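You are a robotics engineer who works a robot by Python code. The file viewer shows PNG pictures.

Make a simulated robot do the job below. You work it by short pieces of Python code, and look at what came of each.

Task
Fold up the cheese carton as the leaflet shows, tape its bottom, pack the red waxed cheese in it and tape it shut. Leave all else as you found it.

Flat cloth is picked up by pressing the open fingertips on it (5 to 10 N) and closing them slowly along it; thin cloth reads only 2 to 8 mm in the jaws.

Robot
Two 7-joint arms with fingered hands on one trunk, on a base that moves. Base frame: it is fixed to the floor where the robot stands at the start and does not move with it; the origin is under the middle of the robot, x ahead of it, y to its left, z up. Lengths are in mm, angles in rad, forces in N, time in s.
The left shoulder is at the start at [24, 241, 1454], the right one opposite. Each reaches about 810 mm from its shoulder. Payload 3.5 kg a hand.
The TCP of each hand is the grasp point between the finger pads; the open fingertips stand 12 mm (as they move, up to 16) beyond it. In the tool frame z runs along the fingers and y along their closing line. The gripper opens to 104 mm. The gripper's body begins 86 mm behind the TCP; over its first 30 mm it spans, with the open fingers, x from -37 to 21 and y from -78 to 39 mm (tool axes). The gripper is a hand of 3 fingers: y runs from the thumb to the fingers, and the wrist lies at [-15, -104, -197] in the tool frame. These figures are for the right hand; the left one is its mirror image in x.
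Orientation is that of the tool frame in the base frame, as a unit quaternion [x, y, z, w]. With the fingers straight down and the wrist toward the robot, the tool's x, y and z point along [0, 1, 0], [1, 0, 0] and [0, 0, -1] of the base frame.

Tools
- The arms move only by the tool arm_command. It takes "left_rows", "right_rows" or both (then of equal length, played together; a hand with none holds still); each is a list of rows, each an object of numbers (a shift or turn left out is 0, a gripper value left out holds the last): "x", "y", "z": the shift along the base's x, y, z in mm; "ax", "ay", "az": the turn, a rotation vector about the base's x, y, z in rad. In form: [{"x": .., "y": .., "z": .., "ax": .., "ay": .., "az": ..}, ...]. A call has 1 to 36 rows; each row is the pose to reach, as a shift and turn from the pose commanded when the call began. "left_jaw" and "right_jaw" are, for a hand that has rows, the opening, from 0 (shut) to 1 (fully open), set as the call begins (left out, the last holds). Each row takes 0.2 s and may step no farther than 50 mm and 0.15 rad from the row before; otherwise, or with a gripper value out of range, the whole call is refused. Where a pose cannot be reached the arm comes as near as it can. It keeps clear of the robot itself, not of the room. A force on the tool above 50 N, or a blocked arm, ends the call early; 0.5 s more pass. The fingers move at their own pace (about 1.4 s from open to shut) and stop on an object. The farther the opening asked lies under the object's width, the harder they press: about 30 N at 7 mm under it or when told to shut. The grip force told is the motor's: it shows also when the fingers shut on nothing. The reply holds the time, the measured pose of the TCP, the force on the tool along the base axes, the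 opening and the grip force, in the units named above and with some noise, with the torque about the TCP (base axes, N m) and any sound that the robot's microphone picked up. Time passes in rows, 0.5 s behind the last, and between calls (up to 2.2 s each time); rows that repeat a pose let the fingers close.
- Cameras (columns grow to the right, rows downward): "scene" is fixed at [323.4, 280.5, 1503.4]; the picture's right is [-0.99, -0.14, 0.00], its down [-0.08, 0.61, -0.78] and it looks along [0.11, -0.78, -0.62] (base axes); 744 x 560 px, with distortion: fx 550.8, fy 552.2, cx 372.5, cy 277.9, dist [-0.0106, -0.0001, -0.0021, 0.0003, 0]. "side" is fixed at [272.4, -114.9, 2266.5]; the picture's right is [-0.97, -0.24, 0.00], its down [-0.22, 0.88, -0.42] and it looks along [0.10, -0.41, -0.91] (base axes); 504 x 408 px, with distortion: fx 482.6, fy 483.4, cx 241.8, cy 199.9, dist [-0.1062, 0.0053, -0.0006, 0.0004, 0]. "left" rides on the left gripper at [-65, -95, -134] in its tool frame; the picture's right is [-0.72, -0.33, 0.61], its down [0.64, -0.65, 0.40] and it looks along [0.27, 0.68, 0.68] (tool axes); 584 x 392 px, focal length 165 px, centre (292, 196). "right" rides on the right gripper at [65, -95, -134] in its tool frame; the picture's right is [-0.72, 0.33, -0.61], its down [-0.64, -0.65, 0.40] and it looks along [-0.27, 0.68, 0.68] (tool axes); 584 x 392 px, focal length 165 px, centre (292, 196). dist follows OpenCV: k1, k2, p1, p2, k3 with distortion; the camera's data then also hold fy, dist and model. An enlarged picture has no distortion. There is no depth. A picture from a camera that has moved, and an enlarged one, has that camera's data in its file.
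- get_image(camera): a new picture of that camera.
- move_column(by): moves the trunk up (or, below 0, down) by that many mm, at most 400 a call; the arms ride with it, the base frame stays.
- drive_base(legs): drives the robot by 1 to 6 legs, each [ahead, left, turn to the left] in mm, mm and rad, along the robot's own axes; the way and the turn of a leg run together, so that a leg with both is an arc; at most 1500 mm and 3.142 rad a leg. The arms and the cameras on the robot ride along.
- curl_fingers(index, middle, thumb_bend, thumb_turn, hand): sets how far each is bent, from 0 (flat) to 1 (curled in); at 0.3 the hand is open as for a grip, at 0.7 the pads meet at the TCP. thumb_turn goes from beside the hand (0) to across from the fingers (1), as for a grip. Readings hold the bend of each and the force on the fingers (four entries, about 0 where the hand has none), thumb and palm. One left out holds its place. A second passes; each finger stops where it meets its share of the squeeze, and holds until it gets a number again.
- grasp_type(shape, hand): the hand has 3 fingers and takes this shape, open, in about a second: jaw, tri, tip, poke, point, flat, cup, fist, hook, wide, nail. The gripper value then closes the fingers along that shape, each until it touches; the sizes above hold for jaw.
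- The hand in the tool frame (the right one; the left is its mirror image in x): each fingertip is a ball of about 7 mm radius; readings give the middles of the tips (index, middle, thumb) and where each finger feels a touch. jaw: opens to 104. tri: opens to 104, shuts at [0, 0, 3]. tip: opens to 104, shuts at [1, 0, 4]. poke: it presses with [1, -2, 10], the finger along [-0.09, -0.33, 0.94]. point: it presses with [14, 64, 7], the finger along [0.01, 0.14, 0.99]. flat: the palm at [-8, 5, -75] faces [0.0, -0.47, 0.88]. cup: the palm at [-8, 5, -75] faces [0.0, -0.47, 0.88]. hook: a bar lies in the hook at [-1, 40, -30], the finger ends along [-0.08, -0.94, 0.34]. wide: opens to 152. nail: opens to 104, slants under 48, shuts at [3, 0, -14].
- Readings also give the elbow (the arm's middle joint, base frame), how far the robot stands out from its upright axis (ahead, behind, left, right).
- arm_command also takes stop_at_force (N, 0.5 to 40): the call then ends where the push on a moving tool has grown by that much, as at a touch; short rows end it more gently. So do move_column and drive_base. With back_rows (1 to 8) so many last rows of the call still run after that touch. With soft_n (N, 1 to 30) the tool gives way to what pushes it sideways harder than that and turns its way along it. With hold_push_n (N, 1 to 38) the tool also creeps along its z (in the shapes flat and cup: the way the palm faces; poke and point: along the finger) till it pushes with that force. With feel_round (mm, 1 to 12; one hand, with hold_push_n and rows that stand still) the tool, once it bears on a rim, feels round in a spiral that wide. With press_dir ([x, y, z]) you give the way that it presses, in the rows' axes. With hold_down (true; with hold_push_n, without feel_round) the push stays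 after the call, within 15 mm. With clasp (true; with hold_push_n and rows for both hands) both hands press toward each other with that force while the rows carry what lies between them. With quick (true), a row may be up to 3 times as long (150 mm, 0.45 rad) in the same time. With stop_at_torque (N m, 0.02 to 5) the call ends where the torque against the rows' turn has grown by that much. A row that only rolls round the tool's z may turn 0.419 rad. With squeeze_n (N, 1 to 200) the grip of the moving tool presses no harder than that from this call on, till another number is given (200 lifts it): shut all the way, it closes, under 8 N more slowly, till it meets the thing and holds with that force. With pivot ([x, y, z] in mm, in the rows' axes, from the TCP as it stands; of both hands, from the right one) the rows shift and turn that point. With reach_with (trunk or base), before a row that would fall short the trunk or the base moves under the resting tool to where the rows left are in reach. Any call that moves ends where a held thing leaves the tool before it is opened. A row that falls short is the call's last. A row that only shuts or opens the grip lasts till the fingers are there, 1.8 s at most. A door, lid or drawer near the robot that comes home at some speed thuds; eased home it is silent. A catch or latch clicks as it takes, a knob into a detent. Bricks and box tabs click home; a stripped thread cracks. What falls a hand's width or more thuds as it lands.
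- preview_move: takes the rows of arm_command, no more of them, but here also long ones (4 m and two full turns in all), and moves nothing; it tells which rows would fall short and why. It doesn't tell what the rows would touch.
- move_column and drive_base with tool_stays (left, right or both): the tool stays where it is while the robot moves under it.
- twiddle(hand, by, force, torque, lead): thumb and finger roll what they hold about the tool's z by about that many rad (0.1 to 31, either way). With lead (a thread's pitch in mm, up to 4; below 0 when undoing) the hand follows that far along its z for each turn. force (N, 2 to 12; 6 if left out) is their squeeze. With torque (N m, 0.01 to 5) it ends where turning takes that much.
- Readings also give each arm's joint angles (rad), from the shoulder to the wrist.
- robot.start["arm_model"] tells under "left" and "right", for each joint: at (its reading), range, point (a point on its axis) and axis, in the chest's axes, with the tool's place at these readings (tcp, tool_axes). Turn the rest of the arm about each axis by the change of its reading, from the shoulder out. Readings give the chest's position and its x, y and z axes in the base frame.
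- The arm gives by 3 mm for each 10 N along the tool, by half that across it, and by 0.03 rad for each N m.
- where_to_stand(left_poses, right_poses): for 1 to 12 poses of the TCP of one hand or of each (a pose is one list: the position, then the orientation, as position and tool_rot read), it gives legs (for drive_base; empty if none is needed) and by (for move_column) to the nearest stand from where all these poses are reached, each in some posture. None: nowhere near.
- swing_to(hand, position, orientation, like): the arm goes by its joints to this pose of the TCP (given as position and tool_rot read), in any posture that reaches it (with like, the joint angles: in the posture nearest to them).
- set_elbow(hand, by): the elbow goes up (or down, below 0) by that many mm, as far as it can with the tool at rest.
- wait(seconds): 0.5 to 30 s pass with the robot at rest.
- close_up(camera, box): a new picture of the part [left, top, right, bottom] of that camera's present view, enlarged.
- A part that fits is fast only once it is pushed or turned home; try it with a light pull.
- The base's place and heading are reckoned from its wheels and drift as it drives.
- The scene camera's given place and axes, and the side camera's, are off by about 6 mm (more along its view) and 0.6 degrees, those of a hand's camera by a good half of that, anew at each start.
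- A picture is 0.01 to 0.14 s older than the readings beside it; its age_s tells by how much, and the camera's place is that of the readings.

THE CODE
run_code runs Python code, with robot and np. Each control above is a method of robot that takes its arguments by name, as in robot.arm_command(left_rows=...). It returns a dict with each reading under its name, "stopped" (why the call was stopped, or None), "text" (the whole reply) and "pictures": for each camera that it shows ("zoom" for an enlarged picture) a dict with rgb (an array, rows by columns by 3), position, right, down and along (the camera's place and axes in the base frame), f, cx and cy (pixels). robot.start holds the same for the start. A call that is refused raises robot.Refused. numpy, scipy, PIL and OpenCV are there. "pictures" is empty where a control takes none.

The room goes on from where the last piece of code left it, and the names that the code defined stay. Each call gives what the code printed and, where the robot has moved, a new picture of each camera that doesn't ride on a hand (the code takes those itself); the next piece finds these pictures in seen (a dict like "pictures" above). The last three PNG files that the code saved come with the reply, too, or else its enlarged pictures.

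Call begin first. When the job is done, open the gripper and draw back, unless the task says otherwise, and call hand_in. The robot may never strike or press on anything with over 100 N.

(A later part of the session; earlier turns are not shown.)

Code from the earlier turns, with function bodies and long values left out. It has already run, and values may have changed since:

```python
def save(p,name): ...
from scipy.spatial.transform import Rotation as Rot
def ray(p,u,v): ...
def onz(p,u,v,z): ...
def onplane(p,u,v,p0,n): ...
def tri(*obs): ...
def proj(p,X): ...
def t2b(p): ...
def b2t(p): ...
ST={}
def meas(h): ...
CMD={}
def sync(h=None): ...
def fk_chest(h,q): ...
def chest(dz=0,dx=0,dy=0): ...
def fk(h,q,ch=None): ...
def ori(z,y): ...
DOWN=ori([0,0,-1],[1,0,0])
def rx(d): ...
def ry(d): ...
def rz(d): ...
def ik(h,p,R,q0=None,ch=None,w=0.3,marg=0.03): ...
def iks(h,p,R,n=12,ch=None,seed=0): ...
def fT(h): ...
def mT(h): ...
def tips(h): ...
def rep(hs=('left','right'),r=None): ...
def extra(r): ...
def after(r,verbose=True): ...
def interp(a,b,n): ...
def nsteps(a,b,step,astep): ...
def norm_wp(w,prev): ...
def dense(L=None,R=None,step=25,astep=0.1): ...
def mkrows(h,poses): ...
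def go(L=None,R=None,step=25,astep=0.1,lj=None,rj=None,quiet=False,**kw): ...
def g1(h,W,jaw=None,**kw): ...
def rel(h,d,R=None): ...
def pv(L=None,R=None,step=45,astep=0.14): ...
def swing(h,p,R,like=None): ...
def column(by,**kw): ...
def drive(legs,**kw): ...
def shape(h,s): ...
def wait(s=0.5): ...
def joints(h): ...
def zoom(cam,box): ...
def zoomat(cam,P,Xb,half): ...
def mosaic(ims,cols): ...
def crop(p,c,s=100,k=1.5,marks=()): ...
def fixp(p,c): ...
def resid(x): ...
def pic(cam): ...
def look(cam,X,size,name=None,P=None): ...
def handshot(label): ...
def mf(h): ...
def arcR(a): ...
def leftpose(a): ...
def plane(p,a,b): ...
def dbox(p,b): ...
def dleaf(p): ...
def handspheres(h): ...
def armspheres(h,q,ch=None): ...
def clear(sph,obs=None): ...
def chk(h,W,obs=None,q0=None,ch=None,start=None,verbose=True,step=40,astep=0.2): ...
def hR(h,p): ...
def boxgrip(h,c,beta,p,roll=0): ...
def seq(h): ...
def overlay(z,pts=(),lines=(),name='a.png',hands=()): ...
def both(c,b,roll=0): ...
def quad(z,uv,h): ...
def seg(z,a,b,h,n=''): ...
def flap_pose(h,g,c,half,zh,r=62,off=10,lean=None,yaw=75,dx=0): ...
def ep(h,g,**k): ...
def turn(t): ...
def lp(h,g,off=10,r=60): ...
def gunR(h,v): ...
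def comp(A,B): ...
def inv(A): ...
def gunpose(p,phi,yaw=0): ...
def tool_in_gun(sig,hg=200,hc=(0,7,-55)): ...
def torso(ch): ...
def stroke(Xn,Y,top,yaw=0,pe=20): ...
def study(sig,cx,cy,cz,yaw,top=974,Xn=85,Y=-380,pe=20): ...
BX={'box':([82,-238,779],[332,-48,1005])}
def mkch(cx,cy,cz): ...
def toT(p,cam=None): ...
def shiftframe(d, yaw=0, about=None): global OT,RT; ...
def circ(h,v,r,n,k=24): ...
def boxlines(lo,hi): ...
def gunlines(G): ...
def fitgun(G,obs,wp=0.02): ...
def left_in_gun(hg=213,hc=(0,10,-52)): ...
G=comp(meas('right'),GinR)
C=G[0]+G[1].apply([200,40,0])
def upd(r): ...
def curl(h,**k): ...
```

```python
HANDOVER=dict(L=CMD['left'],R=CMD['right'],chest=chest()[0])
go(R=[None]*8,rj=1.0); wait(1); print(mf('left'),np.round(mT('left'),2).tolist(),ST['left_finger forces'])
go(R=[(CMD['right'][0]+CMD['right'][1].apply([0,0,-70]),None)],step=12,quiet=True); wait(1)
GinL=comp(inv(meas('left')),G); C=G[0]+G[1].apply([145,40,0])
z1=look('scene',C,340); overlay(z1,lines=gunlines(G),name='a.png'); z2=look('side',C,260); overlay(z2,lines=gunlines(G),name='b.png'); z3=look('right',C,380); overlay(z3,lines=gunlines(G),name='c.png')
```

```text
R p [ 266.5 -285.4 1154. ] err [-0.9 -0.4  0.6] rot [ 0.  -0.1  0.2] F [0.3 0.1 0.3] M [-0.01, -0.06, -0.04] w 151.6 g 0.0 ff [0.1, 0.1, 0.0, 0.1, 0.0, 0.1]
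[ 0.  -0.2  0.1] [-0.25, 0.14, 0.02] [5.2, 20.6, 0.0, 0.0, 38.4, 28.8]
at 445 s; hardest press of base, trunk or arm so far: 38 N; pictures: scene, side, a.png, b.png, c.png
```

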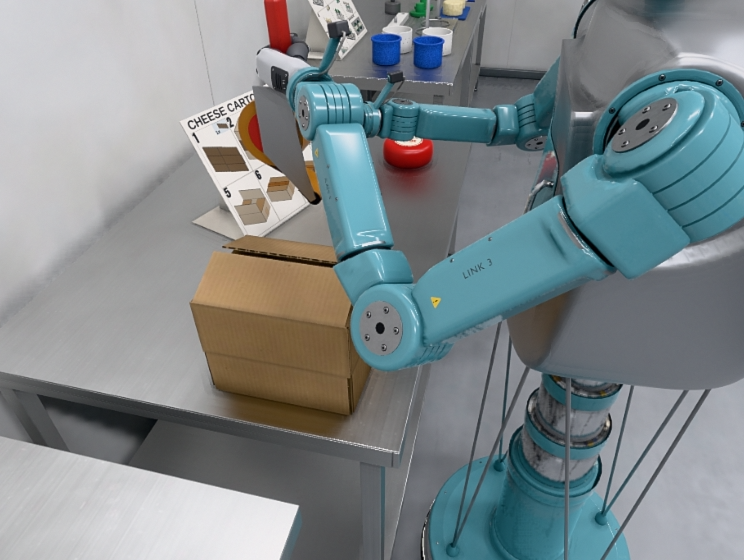

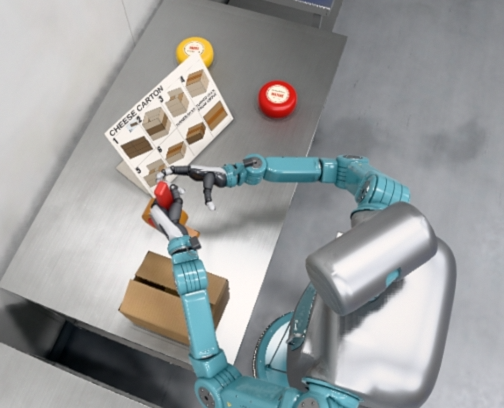

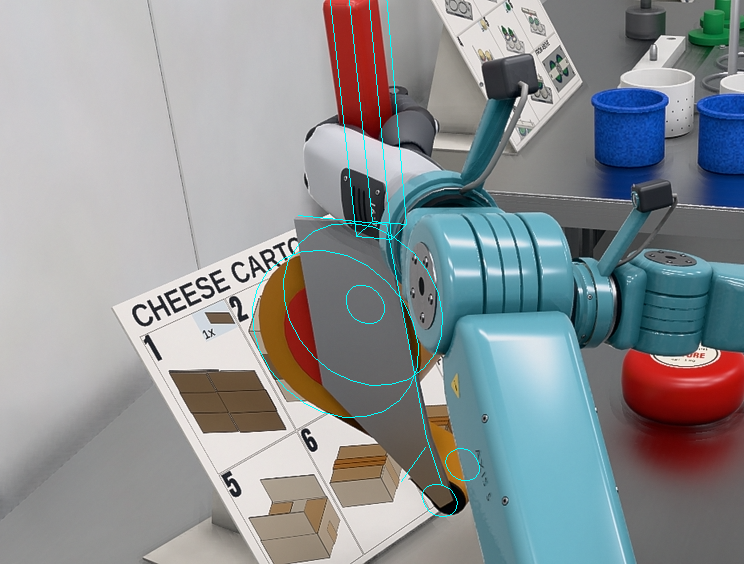

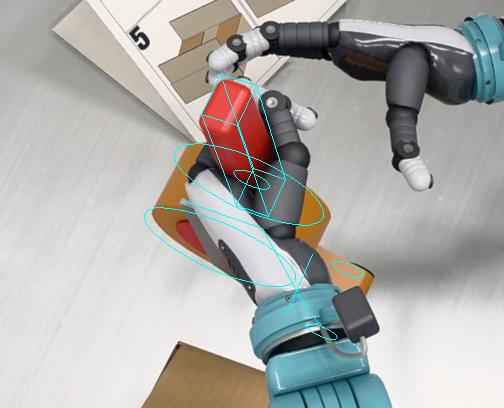

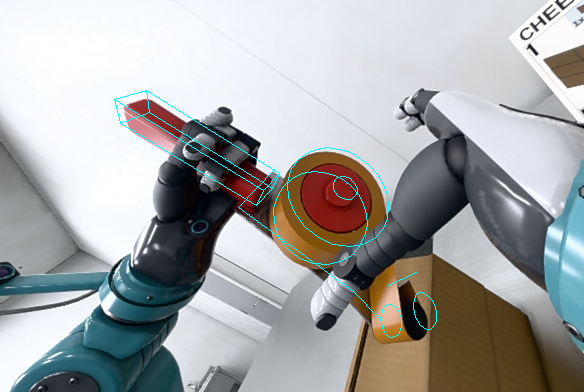

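```python
r=wait(1); print(r['text'][:900])
go(R=[([235,-400,1060],rx(75)*DOWN)],step=15,quiet=True); wait(.5)
z3=look('right',G[0]+G[1].apply([60,30,0]),220); overlay(z3,lines=gunlines(G),name='a.png'); z4=look('left',G[0]+G[1].apply([20,10,0]),160); overlay(z4,lines=gunlines(G),name='b.png')
```

```text
clock: 445.6
left_position: [546.5, -565.2, 1256.5]
left_tool_rot: [-0.521, -0.475, 0.525, -0.478]
left_force: [-0.1, -0.4, 0.3]
left_mean force: [-0.12, 0.21, -0.07]
left_moment: [-0.2, 0.14, -0.01]
left_gripper_width: 26.1
left_gripper_force: 47.1
left_shape: fingers
left_bend: [0.83, 0.97, 0.94, 0.85]
left_finger forces: [5.4, 20.6, 0.0, 0.0, 38.4, 28.9]
left_fingertips: [[-4.8, -13.6, -20.8], [9.1, -11.9, -51.6], [-18.6, 24.8, -21.3]]
left_touch: [[-10.0, 18.2, -41.9], [9.4, -4.1, -41.1], [-13.6, -0.7, -35.2]]
left_joint angles: [0.798, 0.073, -0.733, 1.827, 0.513, -0.686, 1.702]
left_elbow: [346.3, -161.1, 1082.0]
right_position: [561.6, -583.8, 1141.4]
right_tool_rot: [0.502, 0.384, 0.627, -0.456]
right_force: [-0.4, -0.4, -0.5]
right_mean force: [0.11, -0.17, 0.17]
right_moment: [-0.01, -0.01, 0.01]
right_gripper_width: 151.6
right_gripper_force: 0.0
right_shape: wide
right_bend:
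at 449 s; hardest press of base, trunk or arm so far: 38 N; pictures: scene, side, a.png, b.png
```

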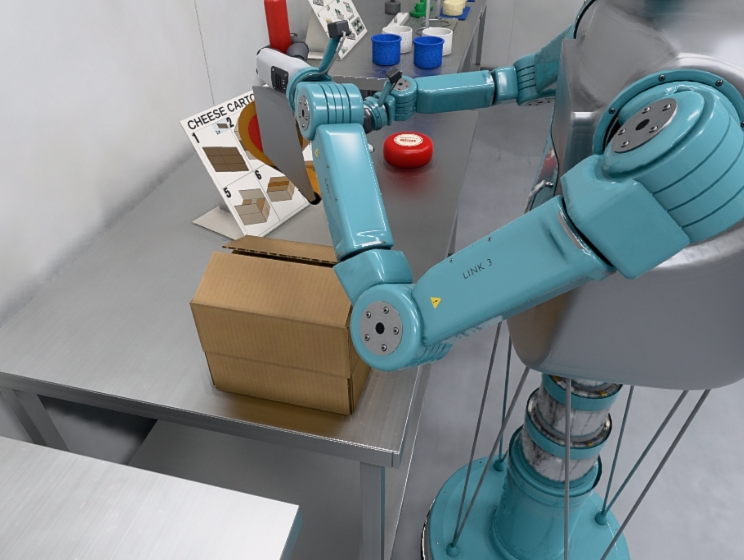

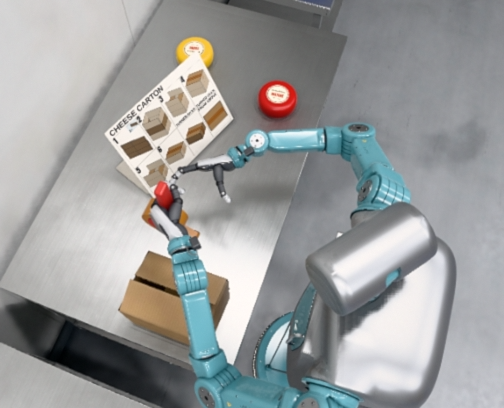

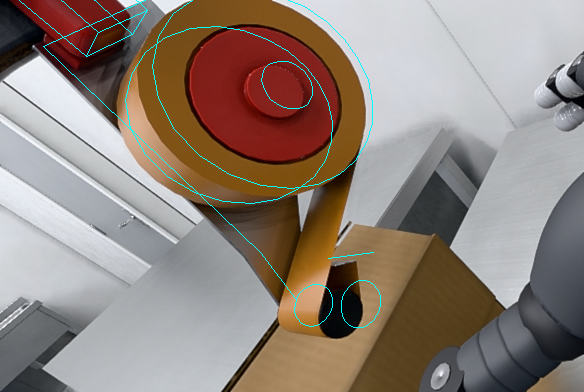

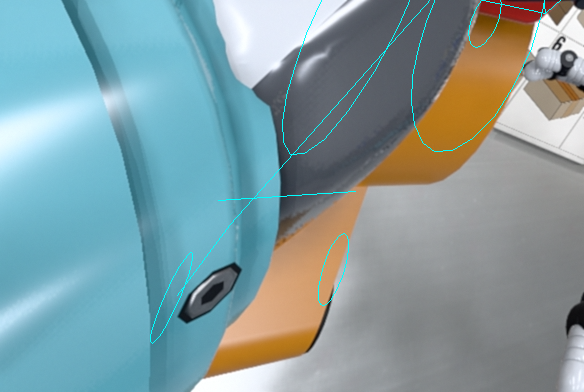

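```python
G2=fitgun(G,[(z3,'hub',(274,90)),(z3,'roller',(340,314)),(z3,'blade',(357,262)),(z3,'plate',(33,45)),(z1,'roller2',(449,499)),(z1,'plate2',(295,218)),(z2,'hend',(229,101)),(z2,'roller',(358,272))])
G=G2; GinL=comp(inv(meas('left')),G); print(GinL[0],GinL[1].as_matrix().round(3).tolist())
go(R=[([250,-440,1130],rx(60)*DOWN)],step=15,quiet=True); wait(.5)
z5=look('right',G[0]+G[1].apply([130,30,0]),360); overlay(z5,lines=gunlines(G),name='a.png')
z2=look('side',C,260); overlay(z2,lines=gunlines(G),name='b.png')
```

```text
fit shift [-8.4  2.7  4. ] rot [-0.4  1.8 -2.1] res [ 0.8 -0.7  1.6  0.7  0.7  0.1 -0.9  0.3 -0.1 -0.1  2.6 -2.4 -2.7  0.7 -0.2  2. ]
[207.1 -32.8 -58.6] [[-1.0, 0.029, 0.001], [0.029, 0.999, 0.035], [0.001, 0.035, -0.999]]
at 451 s; hardest press of base, trunk or arm so far: 38 N; pictures: scene, side, a.png, b.png
```

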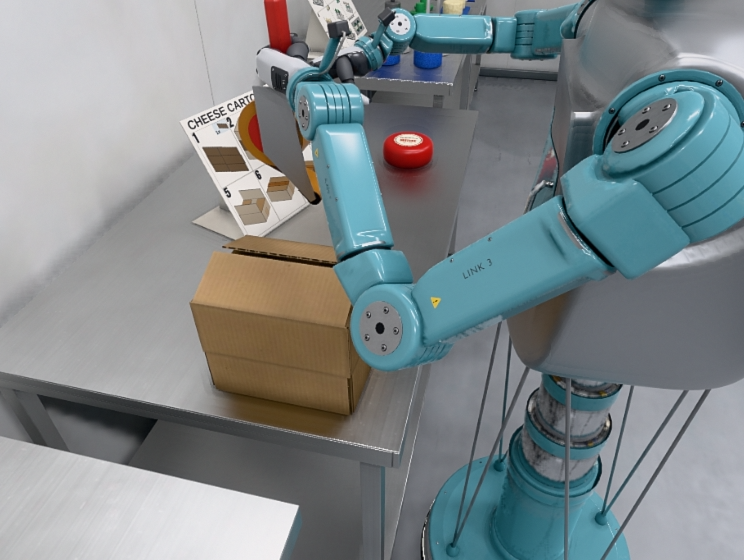

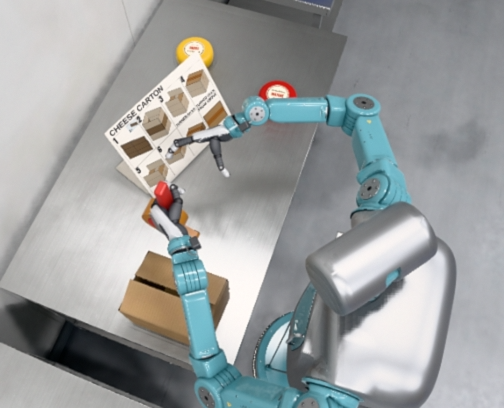

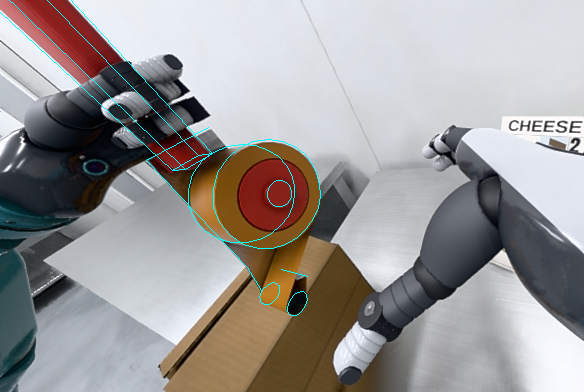

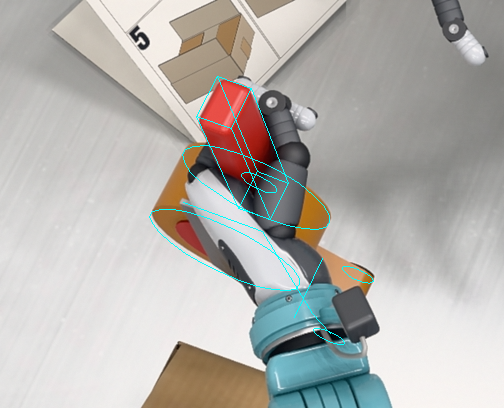

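```python
Rt=ori([0,1,0],[1,0,0]); hb=G[0]+G[1].apply([106.5,60,-15])
go(R=[(hb+[0,-60,0],Rt),(hb+[0,14,0],Rt)],step=12,quiet=True)
def rollerpix():
    z=look('scene',G[0]+G[1].apply([0,0,25]),60); g=z['rgb'].astype(int).sum(2); m=g<70
    ys,xs=np.nonzero(m); 
    if len(xs)<20: return None,z
    return onplane(z,xs.mean(),ys.mean(),G[0]+G[1].apply([0,0,25]),[0,1,0]),z
p0,z=rollerpix(); save(z,'a.png'); x0=CMD['right'][0].copy()
for sgn in(1,-1):
    go(R=[x0+[sgn*40,0,0]],step=2,stop_at_force=2,quiet=True)
    for i in range(8):
        wait(.7); print(sgn,(meas('right')[0]-x0).round(1),'F',mf('right'),'M',np.round(mT('left'),2).tolist(),'roller',rollerpix()[0]-p0)
        if abs(mf('right')[0])>8 or abs((rollerpix()[0]-p0)[0])>20: break
        go(R=[rel('right',[sgn*2,0,0])],step=2,quiet=True)
    go(R=[x0],step=5,quiet=True); wait(.7); print('back',rollerpix()[0]-p0,ST['left_finger forces'])
```

```text
!! stopped in row 8 (right hand): the force on the tool changed by as much as was asked; the commanded pose now lies on the row's line, as far along as the tool got
  STOPPED stopped in row 8 (right hand): the force on the tool changed by as much as was asked; the commanded pose now lies on the row's line, as far along as the tool got
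1 [10.8 -0.5 -0.6] F [-1.7 -0.9  0.2] M [-0.08, -0.06, -0.08] roller [ 5.9 -0.  -2. ]
1 [11.2 -0.1  0.4] F [-2.2 -1.4 -0.8] M [-0.09, -0.1, -0.12] roller [ 7.   0.  -1.9]
1 [14.2  0.1  0.5] F [-2.8 -1.7 -0.7] M [-0.07, -0.15, -0.09] roller [ 9.2  0.  -2.6]
1 [15.5 -0.5 -0.1] F [-1.5 -1.8 -0.3] M [-0.0, -0.07, -0.1] roller [ 6.2  0.  -3.2]
1 [17.9 -0.2  0.6] F [-2.5 -1.8  0.4] M [-0.03, -0.12, -0.12] roller [ 8.5  0.  -3.4]
1 [20.6 -0.8  2. ] F [-3.3 -2.  -0.7] M [-0.02, -0.22, -0.12] roller [10.   0.  -3.1]
1 [20.2  0.3  1.1] F [-3.9 -2.3 -0.6] M [0.0, -0.24, -0.17] roller [12.6  0.  -3.7]
1 [23.3 -1.2 -0. ] F [-4.3 -2.6 -0.6] M [0.07, -0.33, -0.16] roller [15.4  0.  -4.4]
back [ 1.4  0.  -1.3] [5.6, 22.6, 0.1, 0.0, 39.2, 29.4]
  !! stopped in row 14 (right hand): the force on the tool changed by as much as was asked; the commanded pose now lies on the row's line, as far along as the tool got
  STOPPED stopped in row 14 (right hand): the force on the tool changed by as much as was asked; the commanded pose now lies on the row's line, as far along as the tool got
-1 [-24.    0.4  -1.5] F [ 1.5 -0.6 -0.6] M [-0.15, 0.22, 0.09] roller [-4.7  0.  -1.8]
-1 [-26.5   0.5   0.4] F [ 2.  -0.5  0. ] M [-0.14, 0.29, 0.14] roller [-5.8  0.  -2.2]
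-1 [-28.8   0.8   0.7] F [ 2.8 -0.6 -0.5] M [-0.17, 0.33, 0.15] roller [-6.7  0.  -2.1]
-1 [-29.2   1.2   0.5] F [ 3.2 -0.8 -0.2] M [-0.16, 0.39, 0.16] roller [-7.3  0.  -2.8]
-1 [-30.3   1.4   0.9] F [ 4.4 -0.5 -1.2] M [-0.19, 0.43, 0.16] roller [-7.6  0.  -3.3]
-1 [-32.6   1.6   0.5] F [ 4.4 -0.8 -0.8] M [-0.13, 0.43, 0.2] roller [-7.5  0.  -4.5]
-1 [-36.6   1.4  -0. ] F [ 5.1 -0.8 -1. ] M [-0.11, 0.46, 0.21] roller [-7.9  0.  -4. ]
-1 [-37.4   0.6  -0.1] F [ 5.6 -0.9 -1.7] M [-0.12, 0.54, 0.26] roller [-8.3  0.  -3.1]
back [-5.9 -0.  -3. ] [7.2, 22.3, 0.0, 0.1, 39.7, 28.9]
at 485 s; hardest press of base, trunk or arm so far: 38 N; pictures: scene, side, a.png
```

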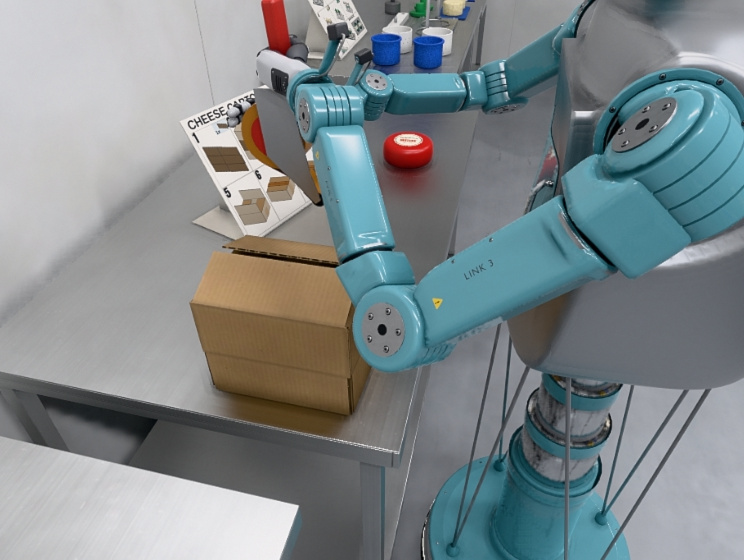

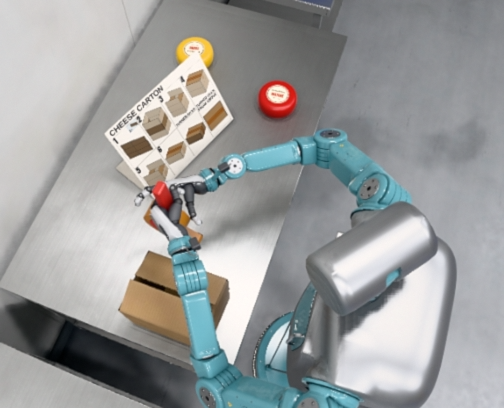

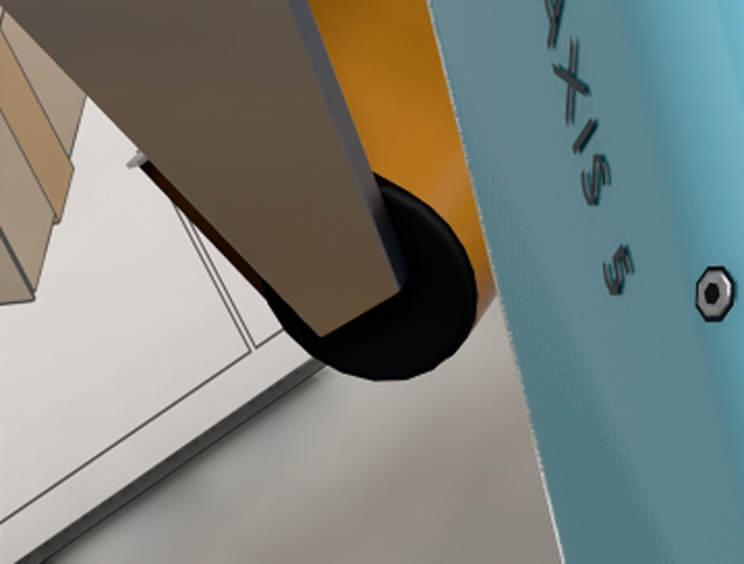

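```python
def stiff(sgn,fmax=7,n=12):
    p0=rollerpix()[0]; go(R=[x0+[sgn*45,0,0]],step=3,stop_at_force=2,quiet=True)
    for i in range(n):
        wait(.6); d=rollerpix()[0]-p0; print(sgn,'F',mf('right'),'My %.2f'%mT('left')[1],'roller',d,ST['left_finger forces'])
        if abs(mf('right')[0])>fmax or abs(d[0])>24: break
        go(R=[rel('right',[sgn*4,0,0])],step=2,quiet=True)
    go(R=[x0],step=5,quiet=True); wait(.6); print('back',rollerpix()[0]-p0)
curl('left',index=1.0); print(rollerpix()[0]-p0)
curl('left',thumb_turn=0.72,thumb_bend=1.0); print(rollerpix()[0]-p0)
curl('left',index=1.0,middle=1.0,thumb_bend=1.0); print(rollerpix()[0]-p0)
stiff(1)
look('right',G[0]+G[1].apply([210,30,0]),160,'a.png'); look('side',G[0]+G[1].apply([210,30,0]),160,'b.png')
```

```text
bend [0.84, 0.97, 0.95, 0.85] tips [[-3.6, -12.6, -24.5], [10.4, -12.2, -53.3], [-18.1, 26.6, -22.2]] ff [6.1, 22.3, 0.0, 0.0, 46.2, 28.7] touch [[-9.4, 19.1, -49.3], [9.3, -4.7, -42.9], [-12.4, 1.3, -33.1]] g 52.0 F [ 0.   0.  -0.1] [-0.1  0.2 -0.3] M [-0.23, 0.1, -0.01]
[-5.9  0.  -2.8]
bend [0.85, 0.97, 0.95, 0.83] tips [[-4.0, -13.6, -27.8], [10.4, -12.2, -53.3], [-22.9, 26.0, -23.1]] ff [7.2, 24.4, 0.1, 0.0, 25.9, 33.5] touch [[-10.6, 18.8, -50.9], [10.0, -5.3, -42.8], [-18.0, -1.5, -42.0]] g 45.4 F [0.9 0.2 0.1] [-0.3  0.2  0.2] M [-0.2, -0.01, -0.03]
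[-6.4  0.  -1.9]
bend [0.87, 0.97, 0.95, 0.84] tips [[-4.0, -13.7, -31.0], [10.6, -10.8, -52.7], [-21.8, 25.6, -23.0]] ff [11.4, 33.4, 0.0, 0.0, 27.9, 34.6] touch [[-9.4, 20.0, -48.6], [9.9, -4.3, -41.6], [-16.1, -1.4, -39.8]] g 53.1 F [-0.2  0.2 -0.1] [ 0.2  0.  -0.1] M [-0.24, 0.12, 0.03]
[-5.8  0.   0.8]
  !! stopped in row 4 (right hand): the force on the tool changed by as much as was asked; the commanded pose now lies on the row's line, as far along as the tool got
  STOPPED stopped in row 4 (right hand): the force on the tool changed by as much as was asked; the commanded pose now lies on the row's line, as far along as the tool got
1 F [-1.1 -0.9 -0.8] My 0.05 roller [ 4.5  0.  -0.9] [12.1, 35.0, 0.1, 0.0, 28.6, 34.2]
1 F [-2.5 -1.5 -0.5] My -0.13 roller [ 9.1  0.  -1.7] [11.9, 33.2, 0.0, 0.0, 29.8, 34.2]
1 F [-4.  -1.5 -1.3] My -0.27 roller [13.7  0.  -1.5] [12.3, 33.1, 0.0, 0.0, 30.7, 34.0]
1 F [-5.4 -1.6 -1.4] My -0.38 roller [19.4  0.  -2. ] [12.7, 33.4, 0.0, 0.0, 32.3, 33.8]
1 F [-7.2 -1.7 -1.5] My -0.54 roller [25.   0.  -2.7] [13.2, 33.9, 0.1, 0.0, 34.0, 33.6]
back [ 5.4  0.  -0.6]
at 500 s; hardest press of base, trunk or arm so far: 38 N; pictures: scene, side, a.png, b.png
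```

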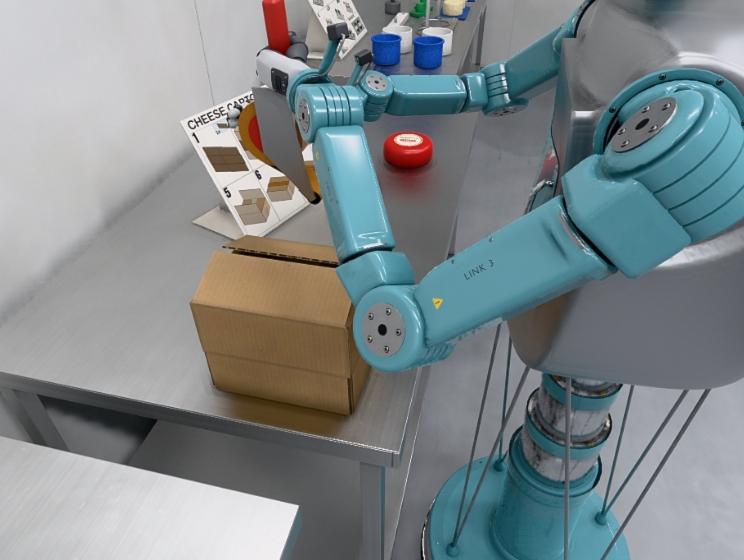

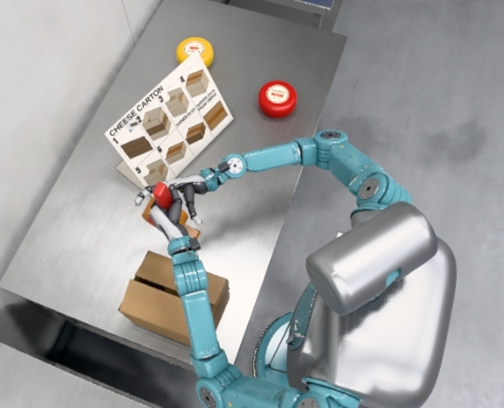

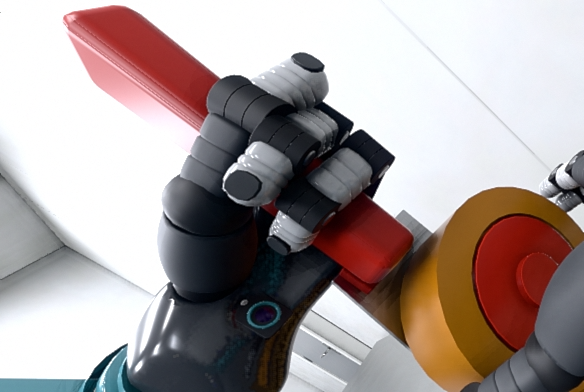

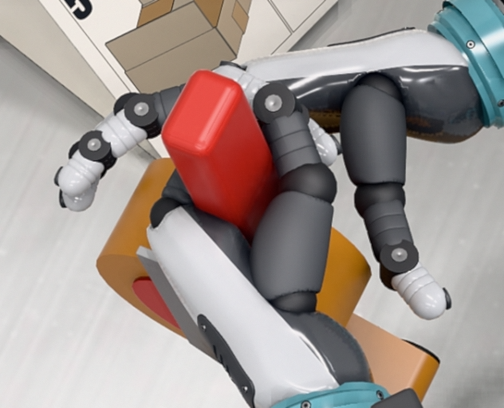

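```python
curl('left',index=1.0)
go(R=[x0+[0,-70,0],([235,-400,1060],rx(75)*DOWN)],step=15,quiet=True); wait(.5)
z3=look('right',G[0]+G[1].apply([60,30,0]),220); overlay(z3,lines=gunlines(G),name='a.png')
z1=look('scene',G[0]+G[1].apply([150,30,0]),340); overlay(z1,lines=gunlines(G),name='b.png'); z2=look('side',C,260); overlay(z2,lines=gunlines(G),name='c.png')
def gl(p,phi,yaw=0): return comp(gunpose(p,phi,yaw),inv(GinL))
YS=-139.5
W=[gl([380,YS,1060],85),gl([365,YS,929],84),gl([335,YS,929],84),gl([335,YS,980],88),gl([300,YS,986],90),gl([200,YS,986],80)]
q=chk('left',W,BX)[0]; pv(L=W)
W2=[gl([100,YS,986],50),gl([75,YS,974],32),gl([75,YS,909],30),gl([60,YS,909],60)]
chk('left',W2,BX,q0=q,ch=chest(0,-120),start=W[-1])
```

```text
bend [0.88, 0.98, 0.95, 0.82] tips [[-4.0, -13.8, -35.2], [10.8, -9.8, -53.5], [-23.0, 25.6, -24.1]] ff [13.1, 42.4, 0.0, 0.1, 28.1, 37.5] touch [[-9.8, 19.7, -49.8], [10.9, -3.7, -43.8], [-18.0, -2.9, -42.2]] g 60.5 F [ 0.  -0.2 -0.1] [ 0.3 -0.1 -0.3] M [-0.26, 0.1, -0.02]
l [ 390.5 -197.  1269.7] err 0.0 marg 0.66 j2 [(92, 'fore', 'box'), (105, 'elbow', 'box')] elb [  40.  106. 1154.]
l [ 371.9 -197.  1138.8] err 0.0 marg 0.55 j2 [(51, 'wrist', 'box'), (64, 'w2', 'box')] elb [  -4.   76. 1086.]
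l [ 341.9 -197.  1138.8] err 0.0 marg 0.62 j2 [(51, 'wrist', 'box'), (64, 'w2', 'box')] elb [ -25.   96. 1070.]
l [ 356.5 -197.  1188.9] err 0.0 marg 0.69 j2 [(78, 'wrist', 'box'), (88, 'fore', 'box')] elb [   1.  114. 1101.]
l [ 328.8 -197.  1194. ] err 0.0 marg 0.74 j2 [(114, 'wrist', 'box'), (117, 'fore', 'box')] elb [ -13.  130. 1092.]
l [ 192.2 -197.  1195.8] err 0.0 marg 0.42 j4 [(98, 'wrist', 'box'), (101, 'fore', 'box')] elb [-110.  152. 1034.]
PV 16 every row is in reach
left fingertips at the last pose, as now bent (base frame): [[503.0, -388.0, 1195.0], [512.0, -370.0, 1181.0], [538.0, -400.0, 1223.0]]
l [ -11.6 -197.  1163.8] err 0.0 marg 0.41 j4 [(82, 'wrist', 'box'), (95, 'w2', 'box')] elb [-339.   75.  992.]
l [ -86.1 -197.  1108.6] err 0.0 marg 0.40 j2 [(130, 'w2', 'box'), (132, 'wrist', 'box')] elb [-406.   38.  998.]
l [ -90.7 -197.  1037.9] err 0.0 marg 0.37 j2 [(140, 'wrist', 'table'), (146, 'knuck', 'box')] elb [-401.   30.  997.]
l [ -19.1 -197.  1103.5] err 0.0 marg 0.48 j4 [(113, 'knuck', 'box'), (113, 'palm', 'box')] elb [-373.   72.  994.]
at 505 s; hardest press of base, trunk or arm so far: 38 N; pictures: scene, side, a.png, b.png, c.png
```

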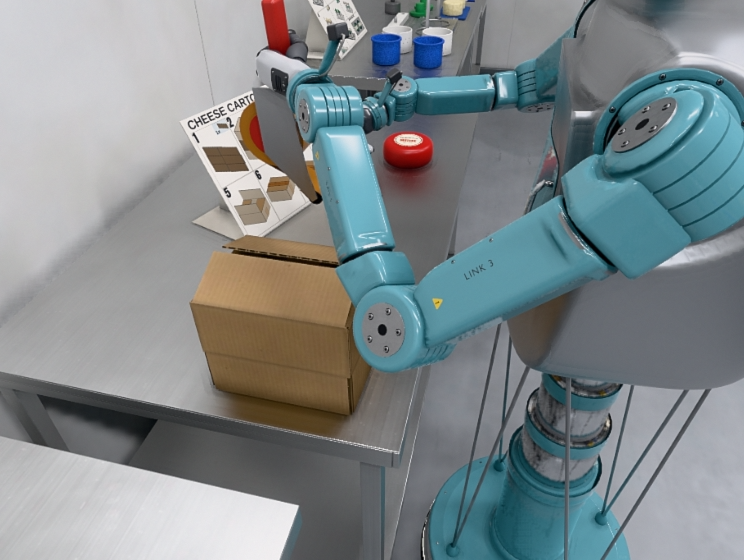

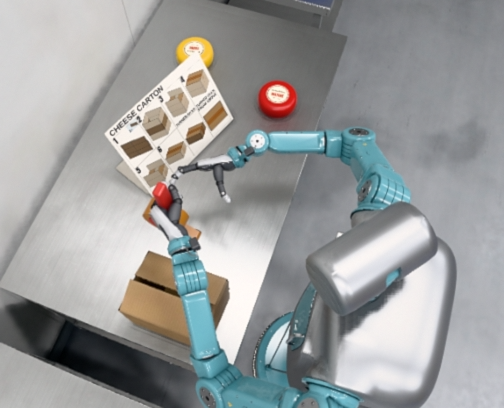

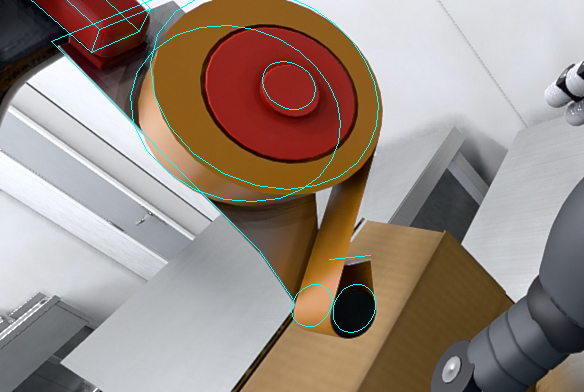

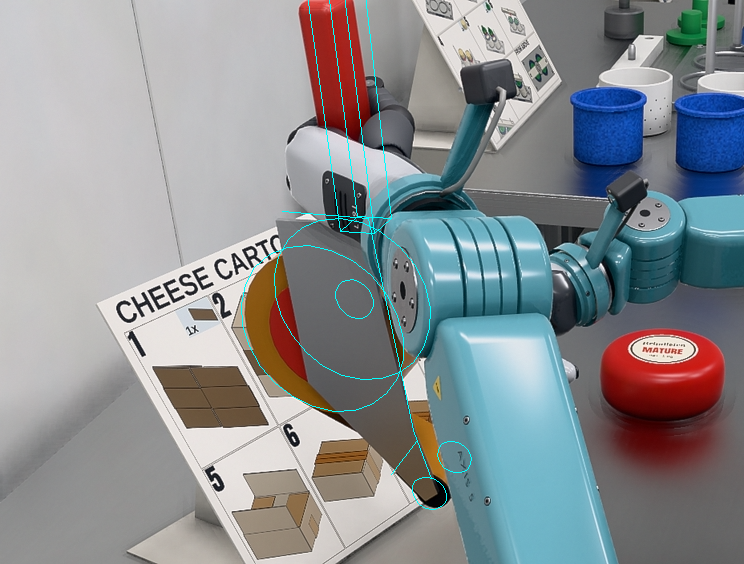

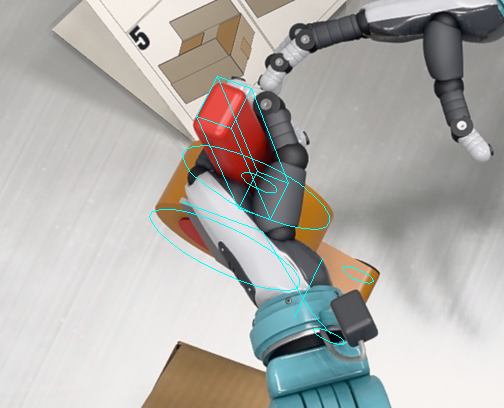

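```python
G=fitgun(G,[(z3,'hub',(290,89)),(z3,'roller',(354,313)),(z3,'blade',(371,260)),(z3,'plate',(57,40)),(z1,'roller2',(433,494)),(z1,'plate2',(277,219)),(z2,'hend',(223,102)),(z2,'roller',(364,268))]); GinL=comp(inv(meas('left')),G)
go(R=[([200,-440,1060],rx(40)*rz(30)*DOWN)],quiet=True); shape('right','jaw')
go(L=[gl([300,-200,1070],88),gl([400,YS,1040],85)],step=15)
RS=rx(8)*rz(90)*DOWN
W=[([160,-300,1070],rx(20)*rz(70)*DOWN),([155,YS,1045],RS)]; chk('right',W,BX); pv(R=W); go(R=W,rj=0.55,step=20); wait(.5)
G=comp(meas('left'),GinL)
z3=look('right',G[0]+G[1].apply([50,20,0]),200); overlay(z3,lines=gunlines(G),name='a.png')
z1=look('scene',G[0]+G[1].apply([80,30,0]),240); overlay(z1,lines=gunlines(G),name='b.png'); z2=look('side',G[0]+G[1].apply([100,30,0]),260); overlay(z2,lines=gunlines(G),name='c.png')
```

```text
fit shift [-2.5 -3.6 -0.5] rot [-1.   1.  -0.8] res [ 1.4 -1.3  0.8  0.   0.6  0.   0.   1.4  0.9 -1.2  2.8 -2.6 -2.1  0.8 -0.5  2.7]
L p [ 409.5 -195.5 1250.5] err [-1.8  0.4 -0.8] rot [-1.2  0.2 -0.4] F [-0.3 -1.2 -4.1] M [-0.23, 0.14, -0.02] w 31.4 g 58.9 ff [14.7, 43.5, 0.0, 0.0, 26.0, 33.8]
r [ 160. -300. 1070.] err 0.0 marg 0.54 j4 [(141, 'knuck', 'box'), (164, 'palm', 'box')] elb [ -61. -646. 1143.]
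r [ 155.  -139.5 1045. ] err 0.0 marg 0.70 j2 [(101, 'knuck', 'box'), (113, 'palm', 'box')] elb [  35. -501. 1144.]
PV 10 every row is in reach
right fingertips at the last pose, as now bent (base frame): [[484.0, -305.0, 1051.0], [501.0, -306.0, 1050.0], [479.0, -422.0, 1035.0]]
R p [ 155.7 -139.6 1046.6] err [ 0.7 -0.1  1.6] rot [0.  0.3 0.1] F [0.7 0.3 0.3] M [0.02, 0.0, -0.01] w 55.6 g 0.1 ff [0.0, 0.0, 0.1, 0.0, 0.0, 0.1]
at 516 s; hardest press of base, trunk or arm so far: 38 N; pictures: scene, side, a.png, b.png, c.png
```

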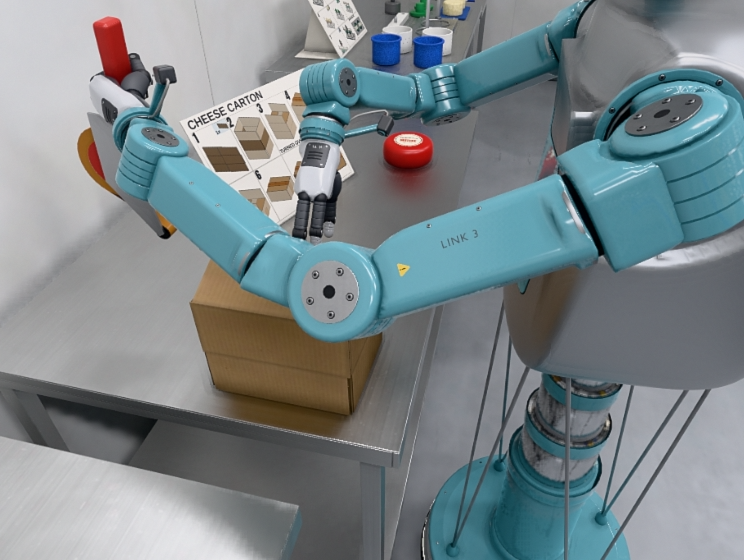

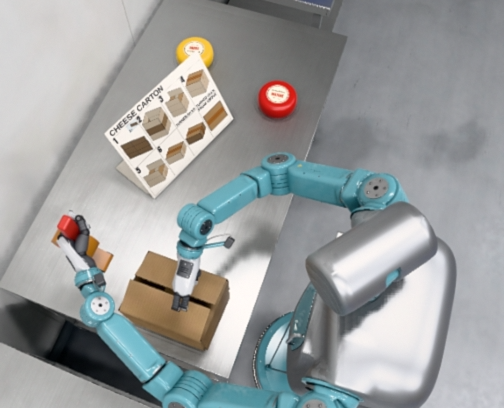

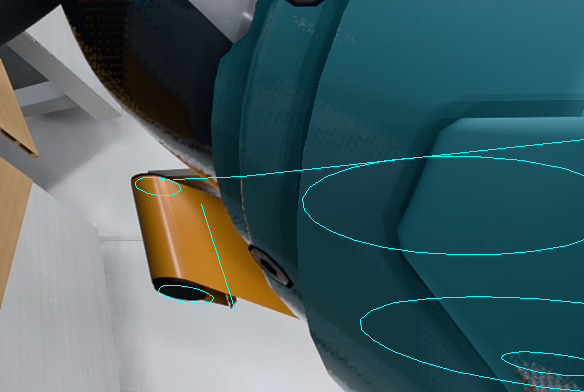

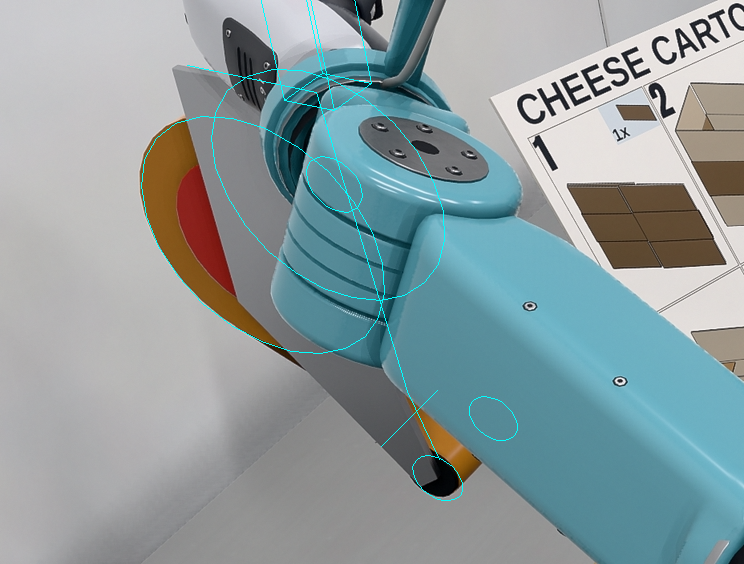

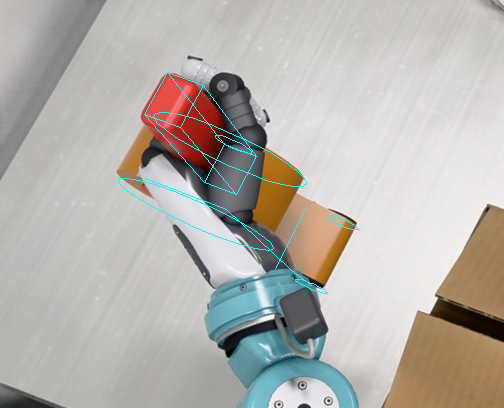

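```python
RS=rz(90)*DOWN
go(R=[([160,YS,1015],RS)],step=8,quiet=True); go(R=[[160,YS,992]],step=3,quiet=True)
def press(h,F,d=(0,0,-1),step=1.0,n=15,zmin=None):
    d=np.array(d,float)
    for i in range(n):
        wait(.5); f=-mf(h)@d
        if f>=F: break
        g1(h,[rel(h,d*(step if f>F-3 else 2*step))],step=2,quiet=True)
    print('press',h,meas(h)[0],mf(h),tips(h).round(1).tolist(),ST[h+'_finger forces'])
press('right',11)
zd=look('side',[208,-140,974],300,'a.png'); look('right',[250,-140,974],260,'b.png')
```

```text
press right [ 160.3 -139.7  985.3] [ 0.1 -0.6 11.8] [[153.7, -105.2, 981.7], [171.4, -106.0, 982.2], [160.0, -173.0, 983.5]] [2.2, 3.0, 0.0, 0.0, 6.2, 0.0]
at 527 s; hardest press of base, trunk or arm so far: 38 N; pictures: scene, side, a.png, b.png
```

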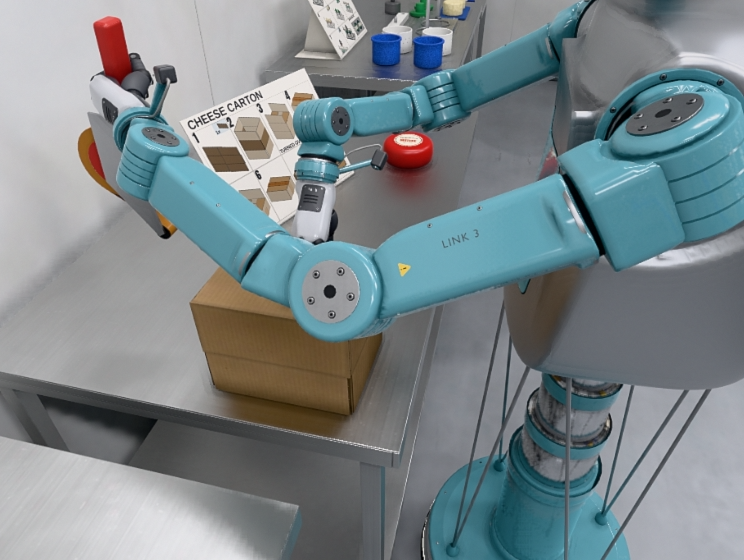

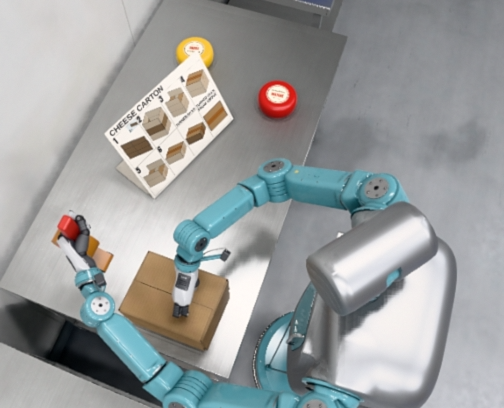

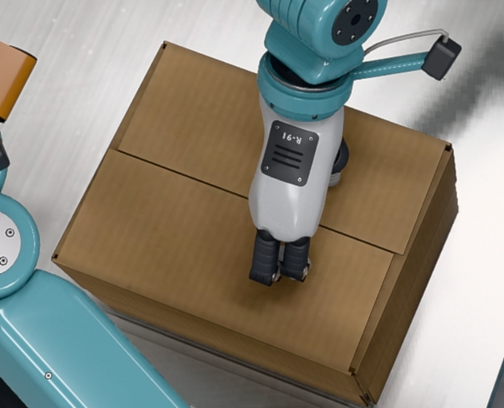

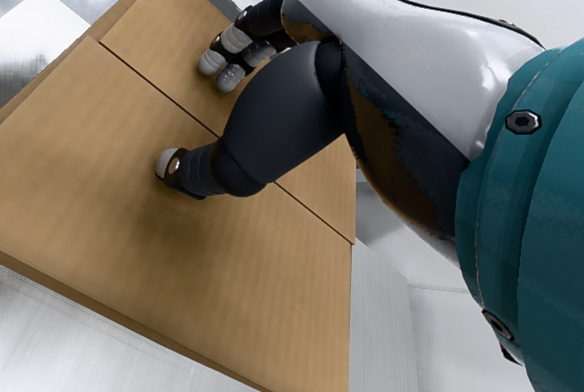

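```python
P=quad(zd,[(164,40),(453,144),(354,376),(52,259)],972); seg(zd,(403,255),(112,148),974,'seam')
for a in(3,3,2):
    go(R=[rel('right',[0,0,0],rz(a))],astep=0.02,quiet=True); wait(.5); print(mf('right'),np.round(mT('right'),2).tolist())
zd=look('side',[208,-140,974],300,'a.png')
```

```text
[[326.5, -233.5], [83.2, -232.0], [90.3, -46.6], [333.7, -48.7]] centre [ 208.4 -140.2  972. ]
 sides [(243.3, 179.6), (185.5, 87.8), (243.3, -0.5), (185.0, -92.2)]
seam [  88.3 -139.7] [ 327.2 -140.4] mid [ 207.7 -140. ] len 238.9 ang -0.2
[ 0.2 -0.  11.9] [-0.12, 0.01, -0.12]
[ 0.1 -0.3 13.6] [-0.1, 0.01, -0.14]
[ 0.  -0.1 13. ] [-0.04, 0.07, -0.13]
at 531 s; hardest press of base, trunk or arm so far: 38 N; pictures: scene, side, a.png
```

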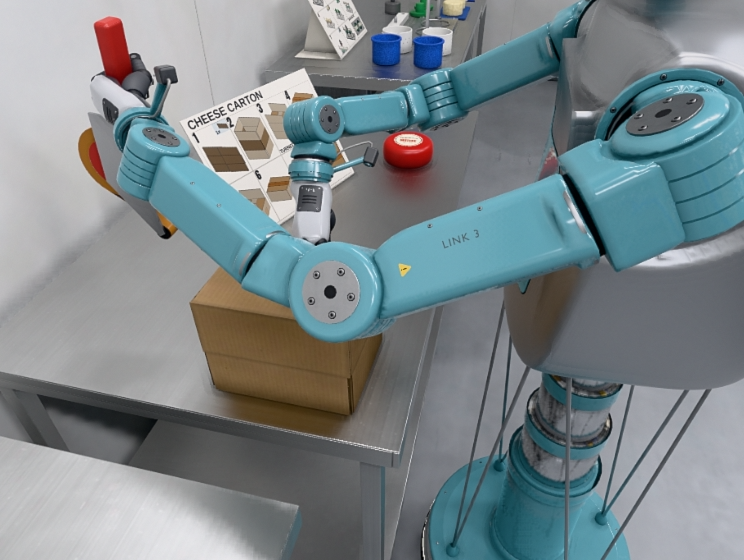

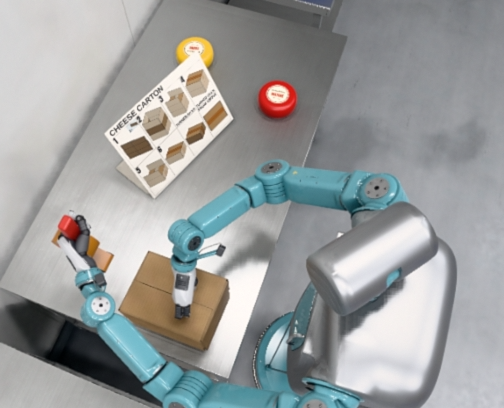

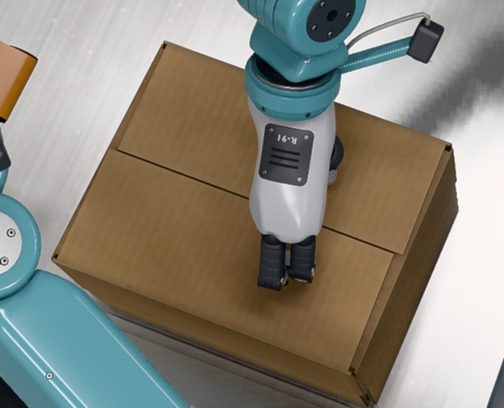

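```python
go(R=[rel('right',[0,0,0],rz(-6))],astep=0.02,quiet=True)
ERR=[np.zeros(3),Rot.identity()]
def gl(p,phi,yaw=0):
    T=comp(gunpose(p,phi,yaw),inv(GinL)); return (T[0]-ERR[0],ERR[1].inv()*T[1])
def gunnow(): return comp(meas('left'),GinL)
def learn():
    wait(.5); p,R=meas('left'); ERR[0]=p-CMD['left'][0]; ERR[1]=R*CMD['left'][1].inv(); print('ERR',ERR[0],np.degrees(ERR[1].as_rotvec()))
def gstate(tag=''):
    G=gunnow(); h=G[1].apply([1,0,0]); print(tag,'roller',G[0],'phi %.1f'%np.degrees(np.arctan2(h[2],-h[0])),'F',mf('left')-FG,'M',np.round(mT('left'),2).tolist(),'R',mf('right'))
FG=np.array([0,0,-4.2]); YS=-140.2
learn(); go(L=[gl([385,YS,990],85,-2),gl([368,YS,916],85,-2)],step=10,quiet=True); learn(); go(L=[gl([358,YS,916],85,-2)],step=4,quiet=True); wait(1); gstate()
G=gunnow(); z1=look('scene',[345,YS,940],170); overlay(z1,lines=gunlines(G),name='a.png'); z2=look('side',[345,YS,974],200); overlay(z2,lines=gunlines(G),name='b.png'); z4=look('left',[345,YS,950],170); overlay(z4,lines=gunlines(G),name='c.png')
```

```text
ERR [-3.5 -0.3 -0.4] [-1.1 -0.1 -0.1]
ERR [-0.7 -1.2 -0.6] [-0.8 -0.  -0.6]
 roller [ 355.9 -142.4  915.5] phi 85.1 F [-0.4  0.4  0.2] M [-0.23, 0.13, 0.03] R [-1.1 -0.3 13.4]
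at 539 s; hardest press of base, trunk or arm so far: 38 N; pictures: scene, side, a.png, b.png, c.png
```

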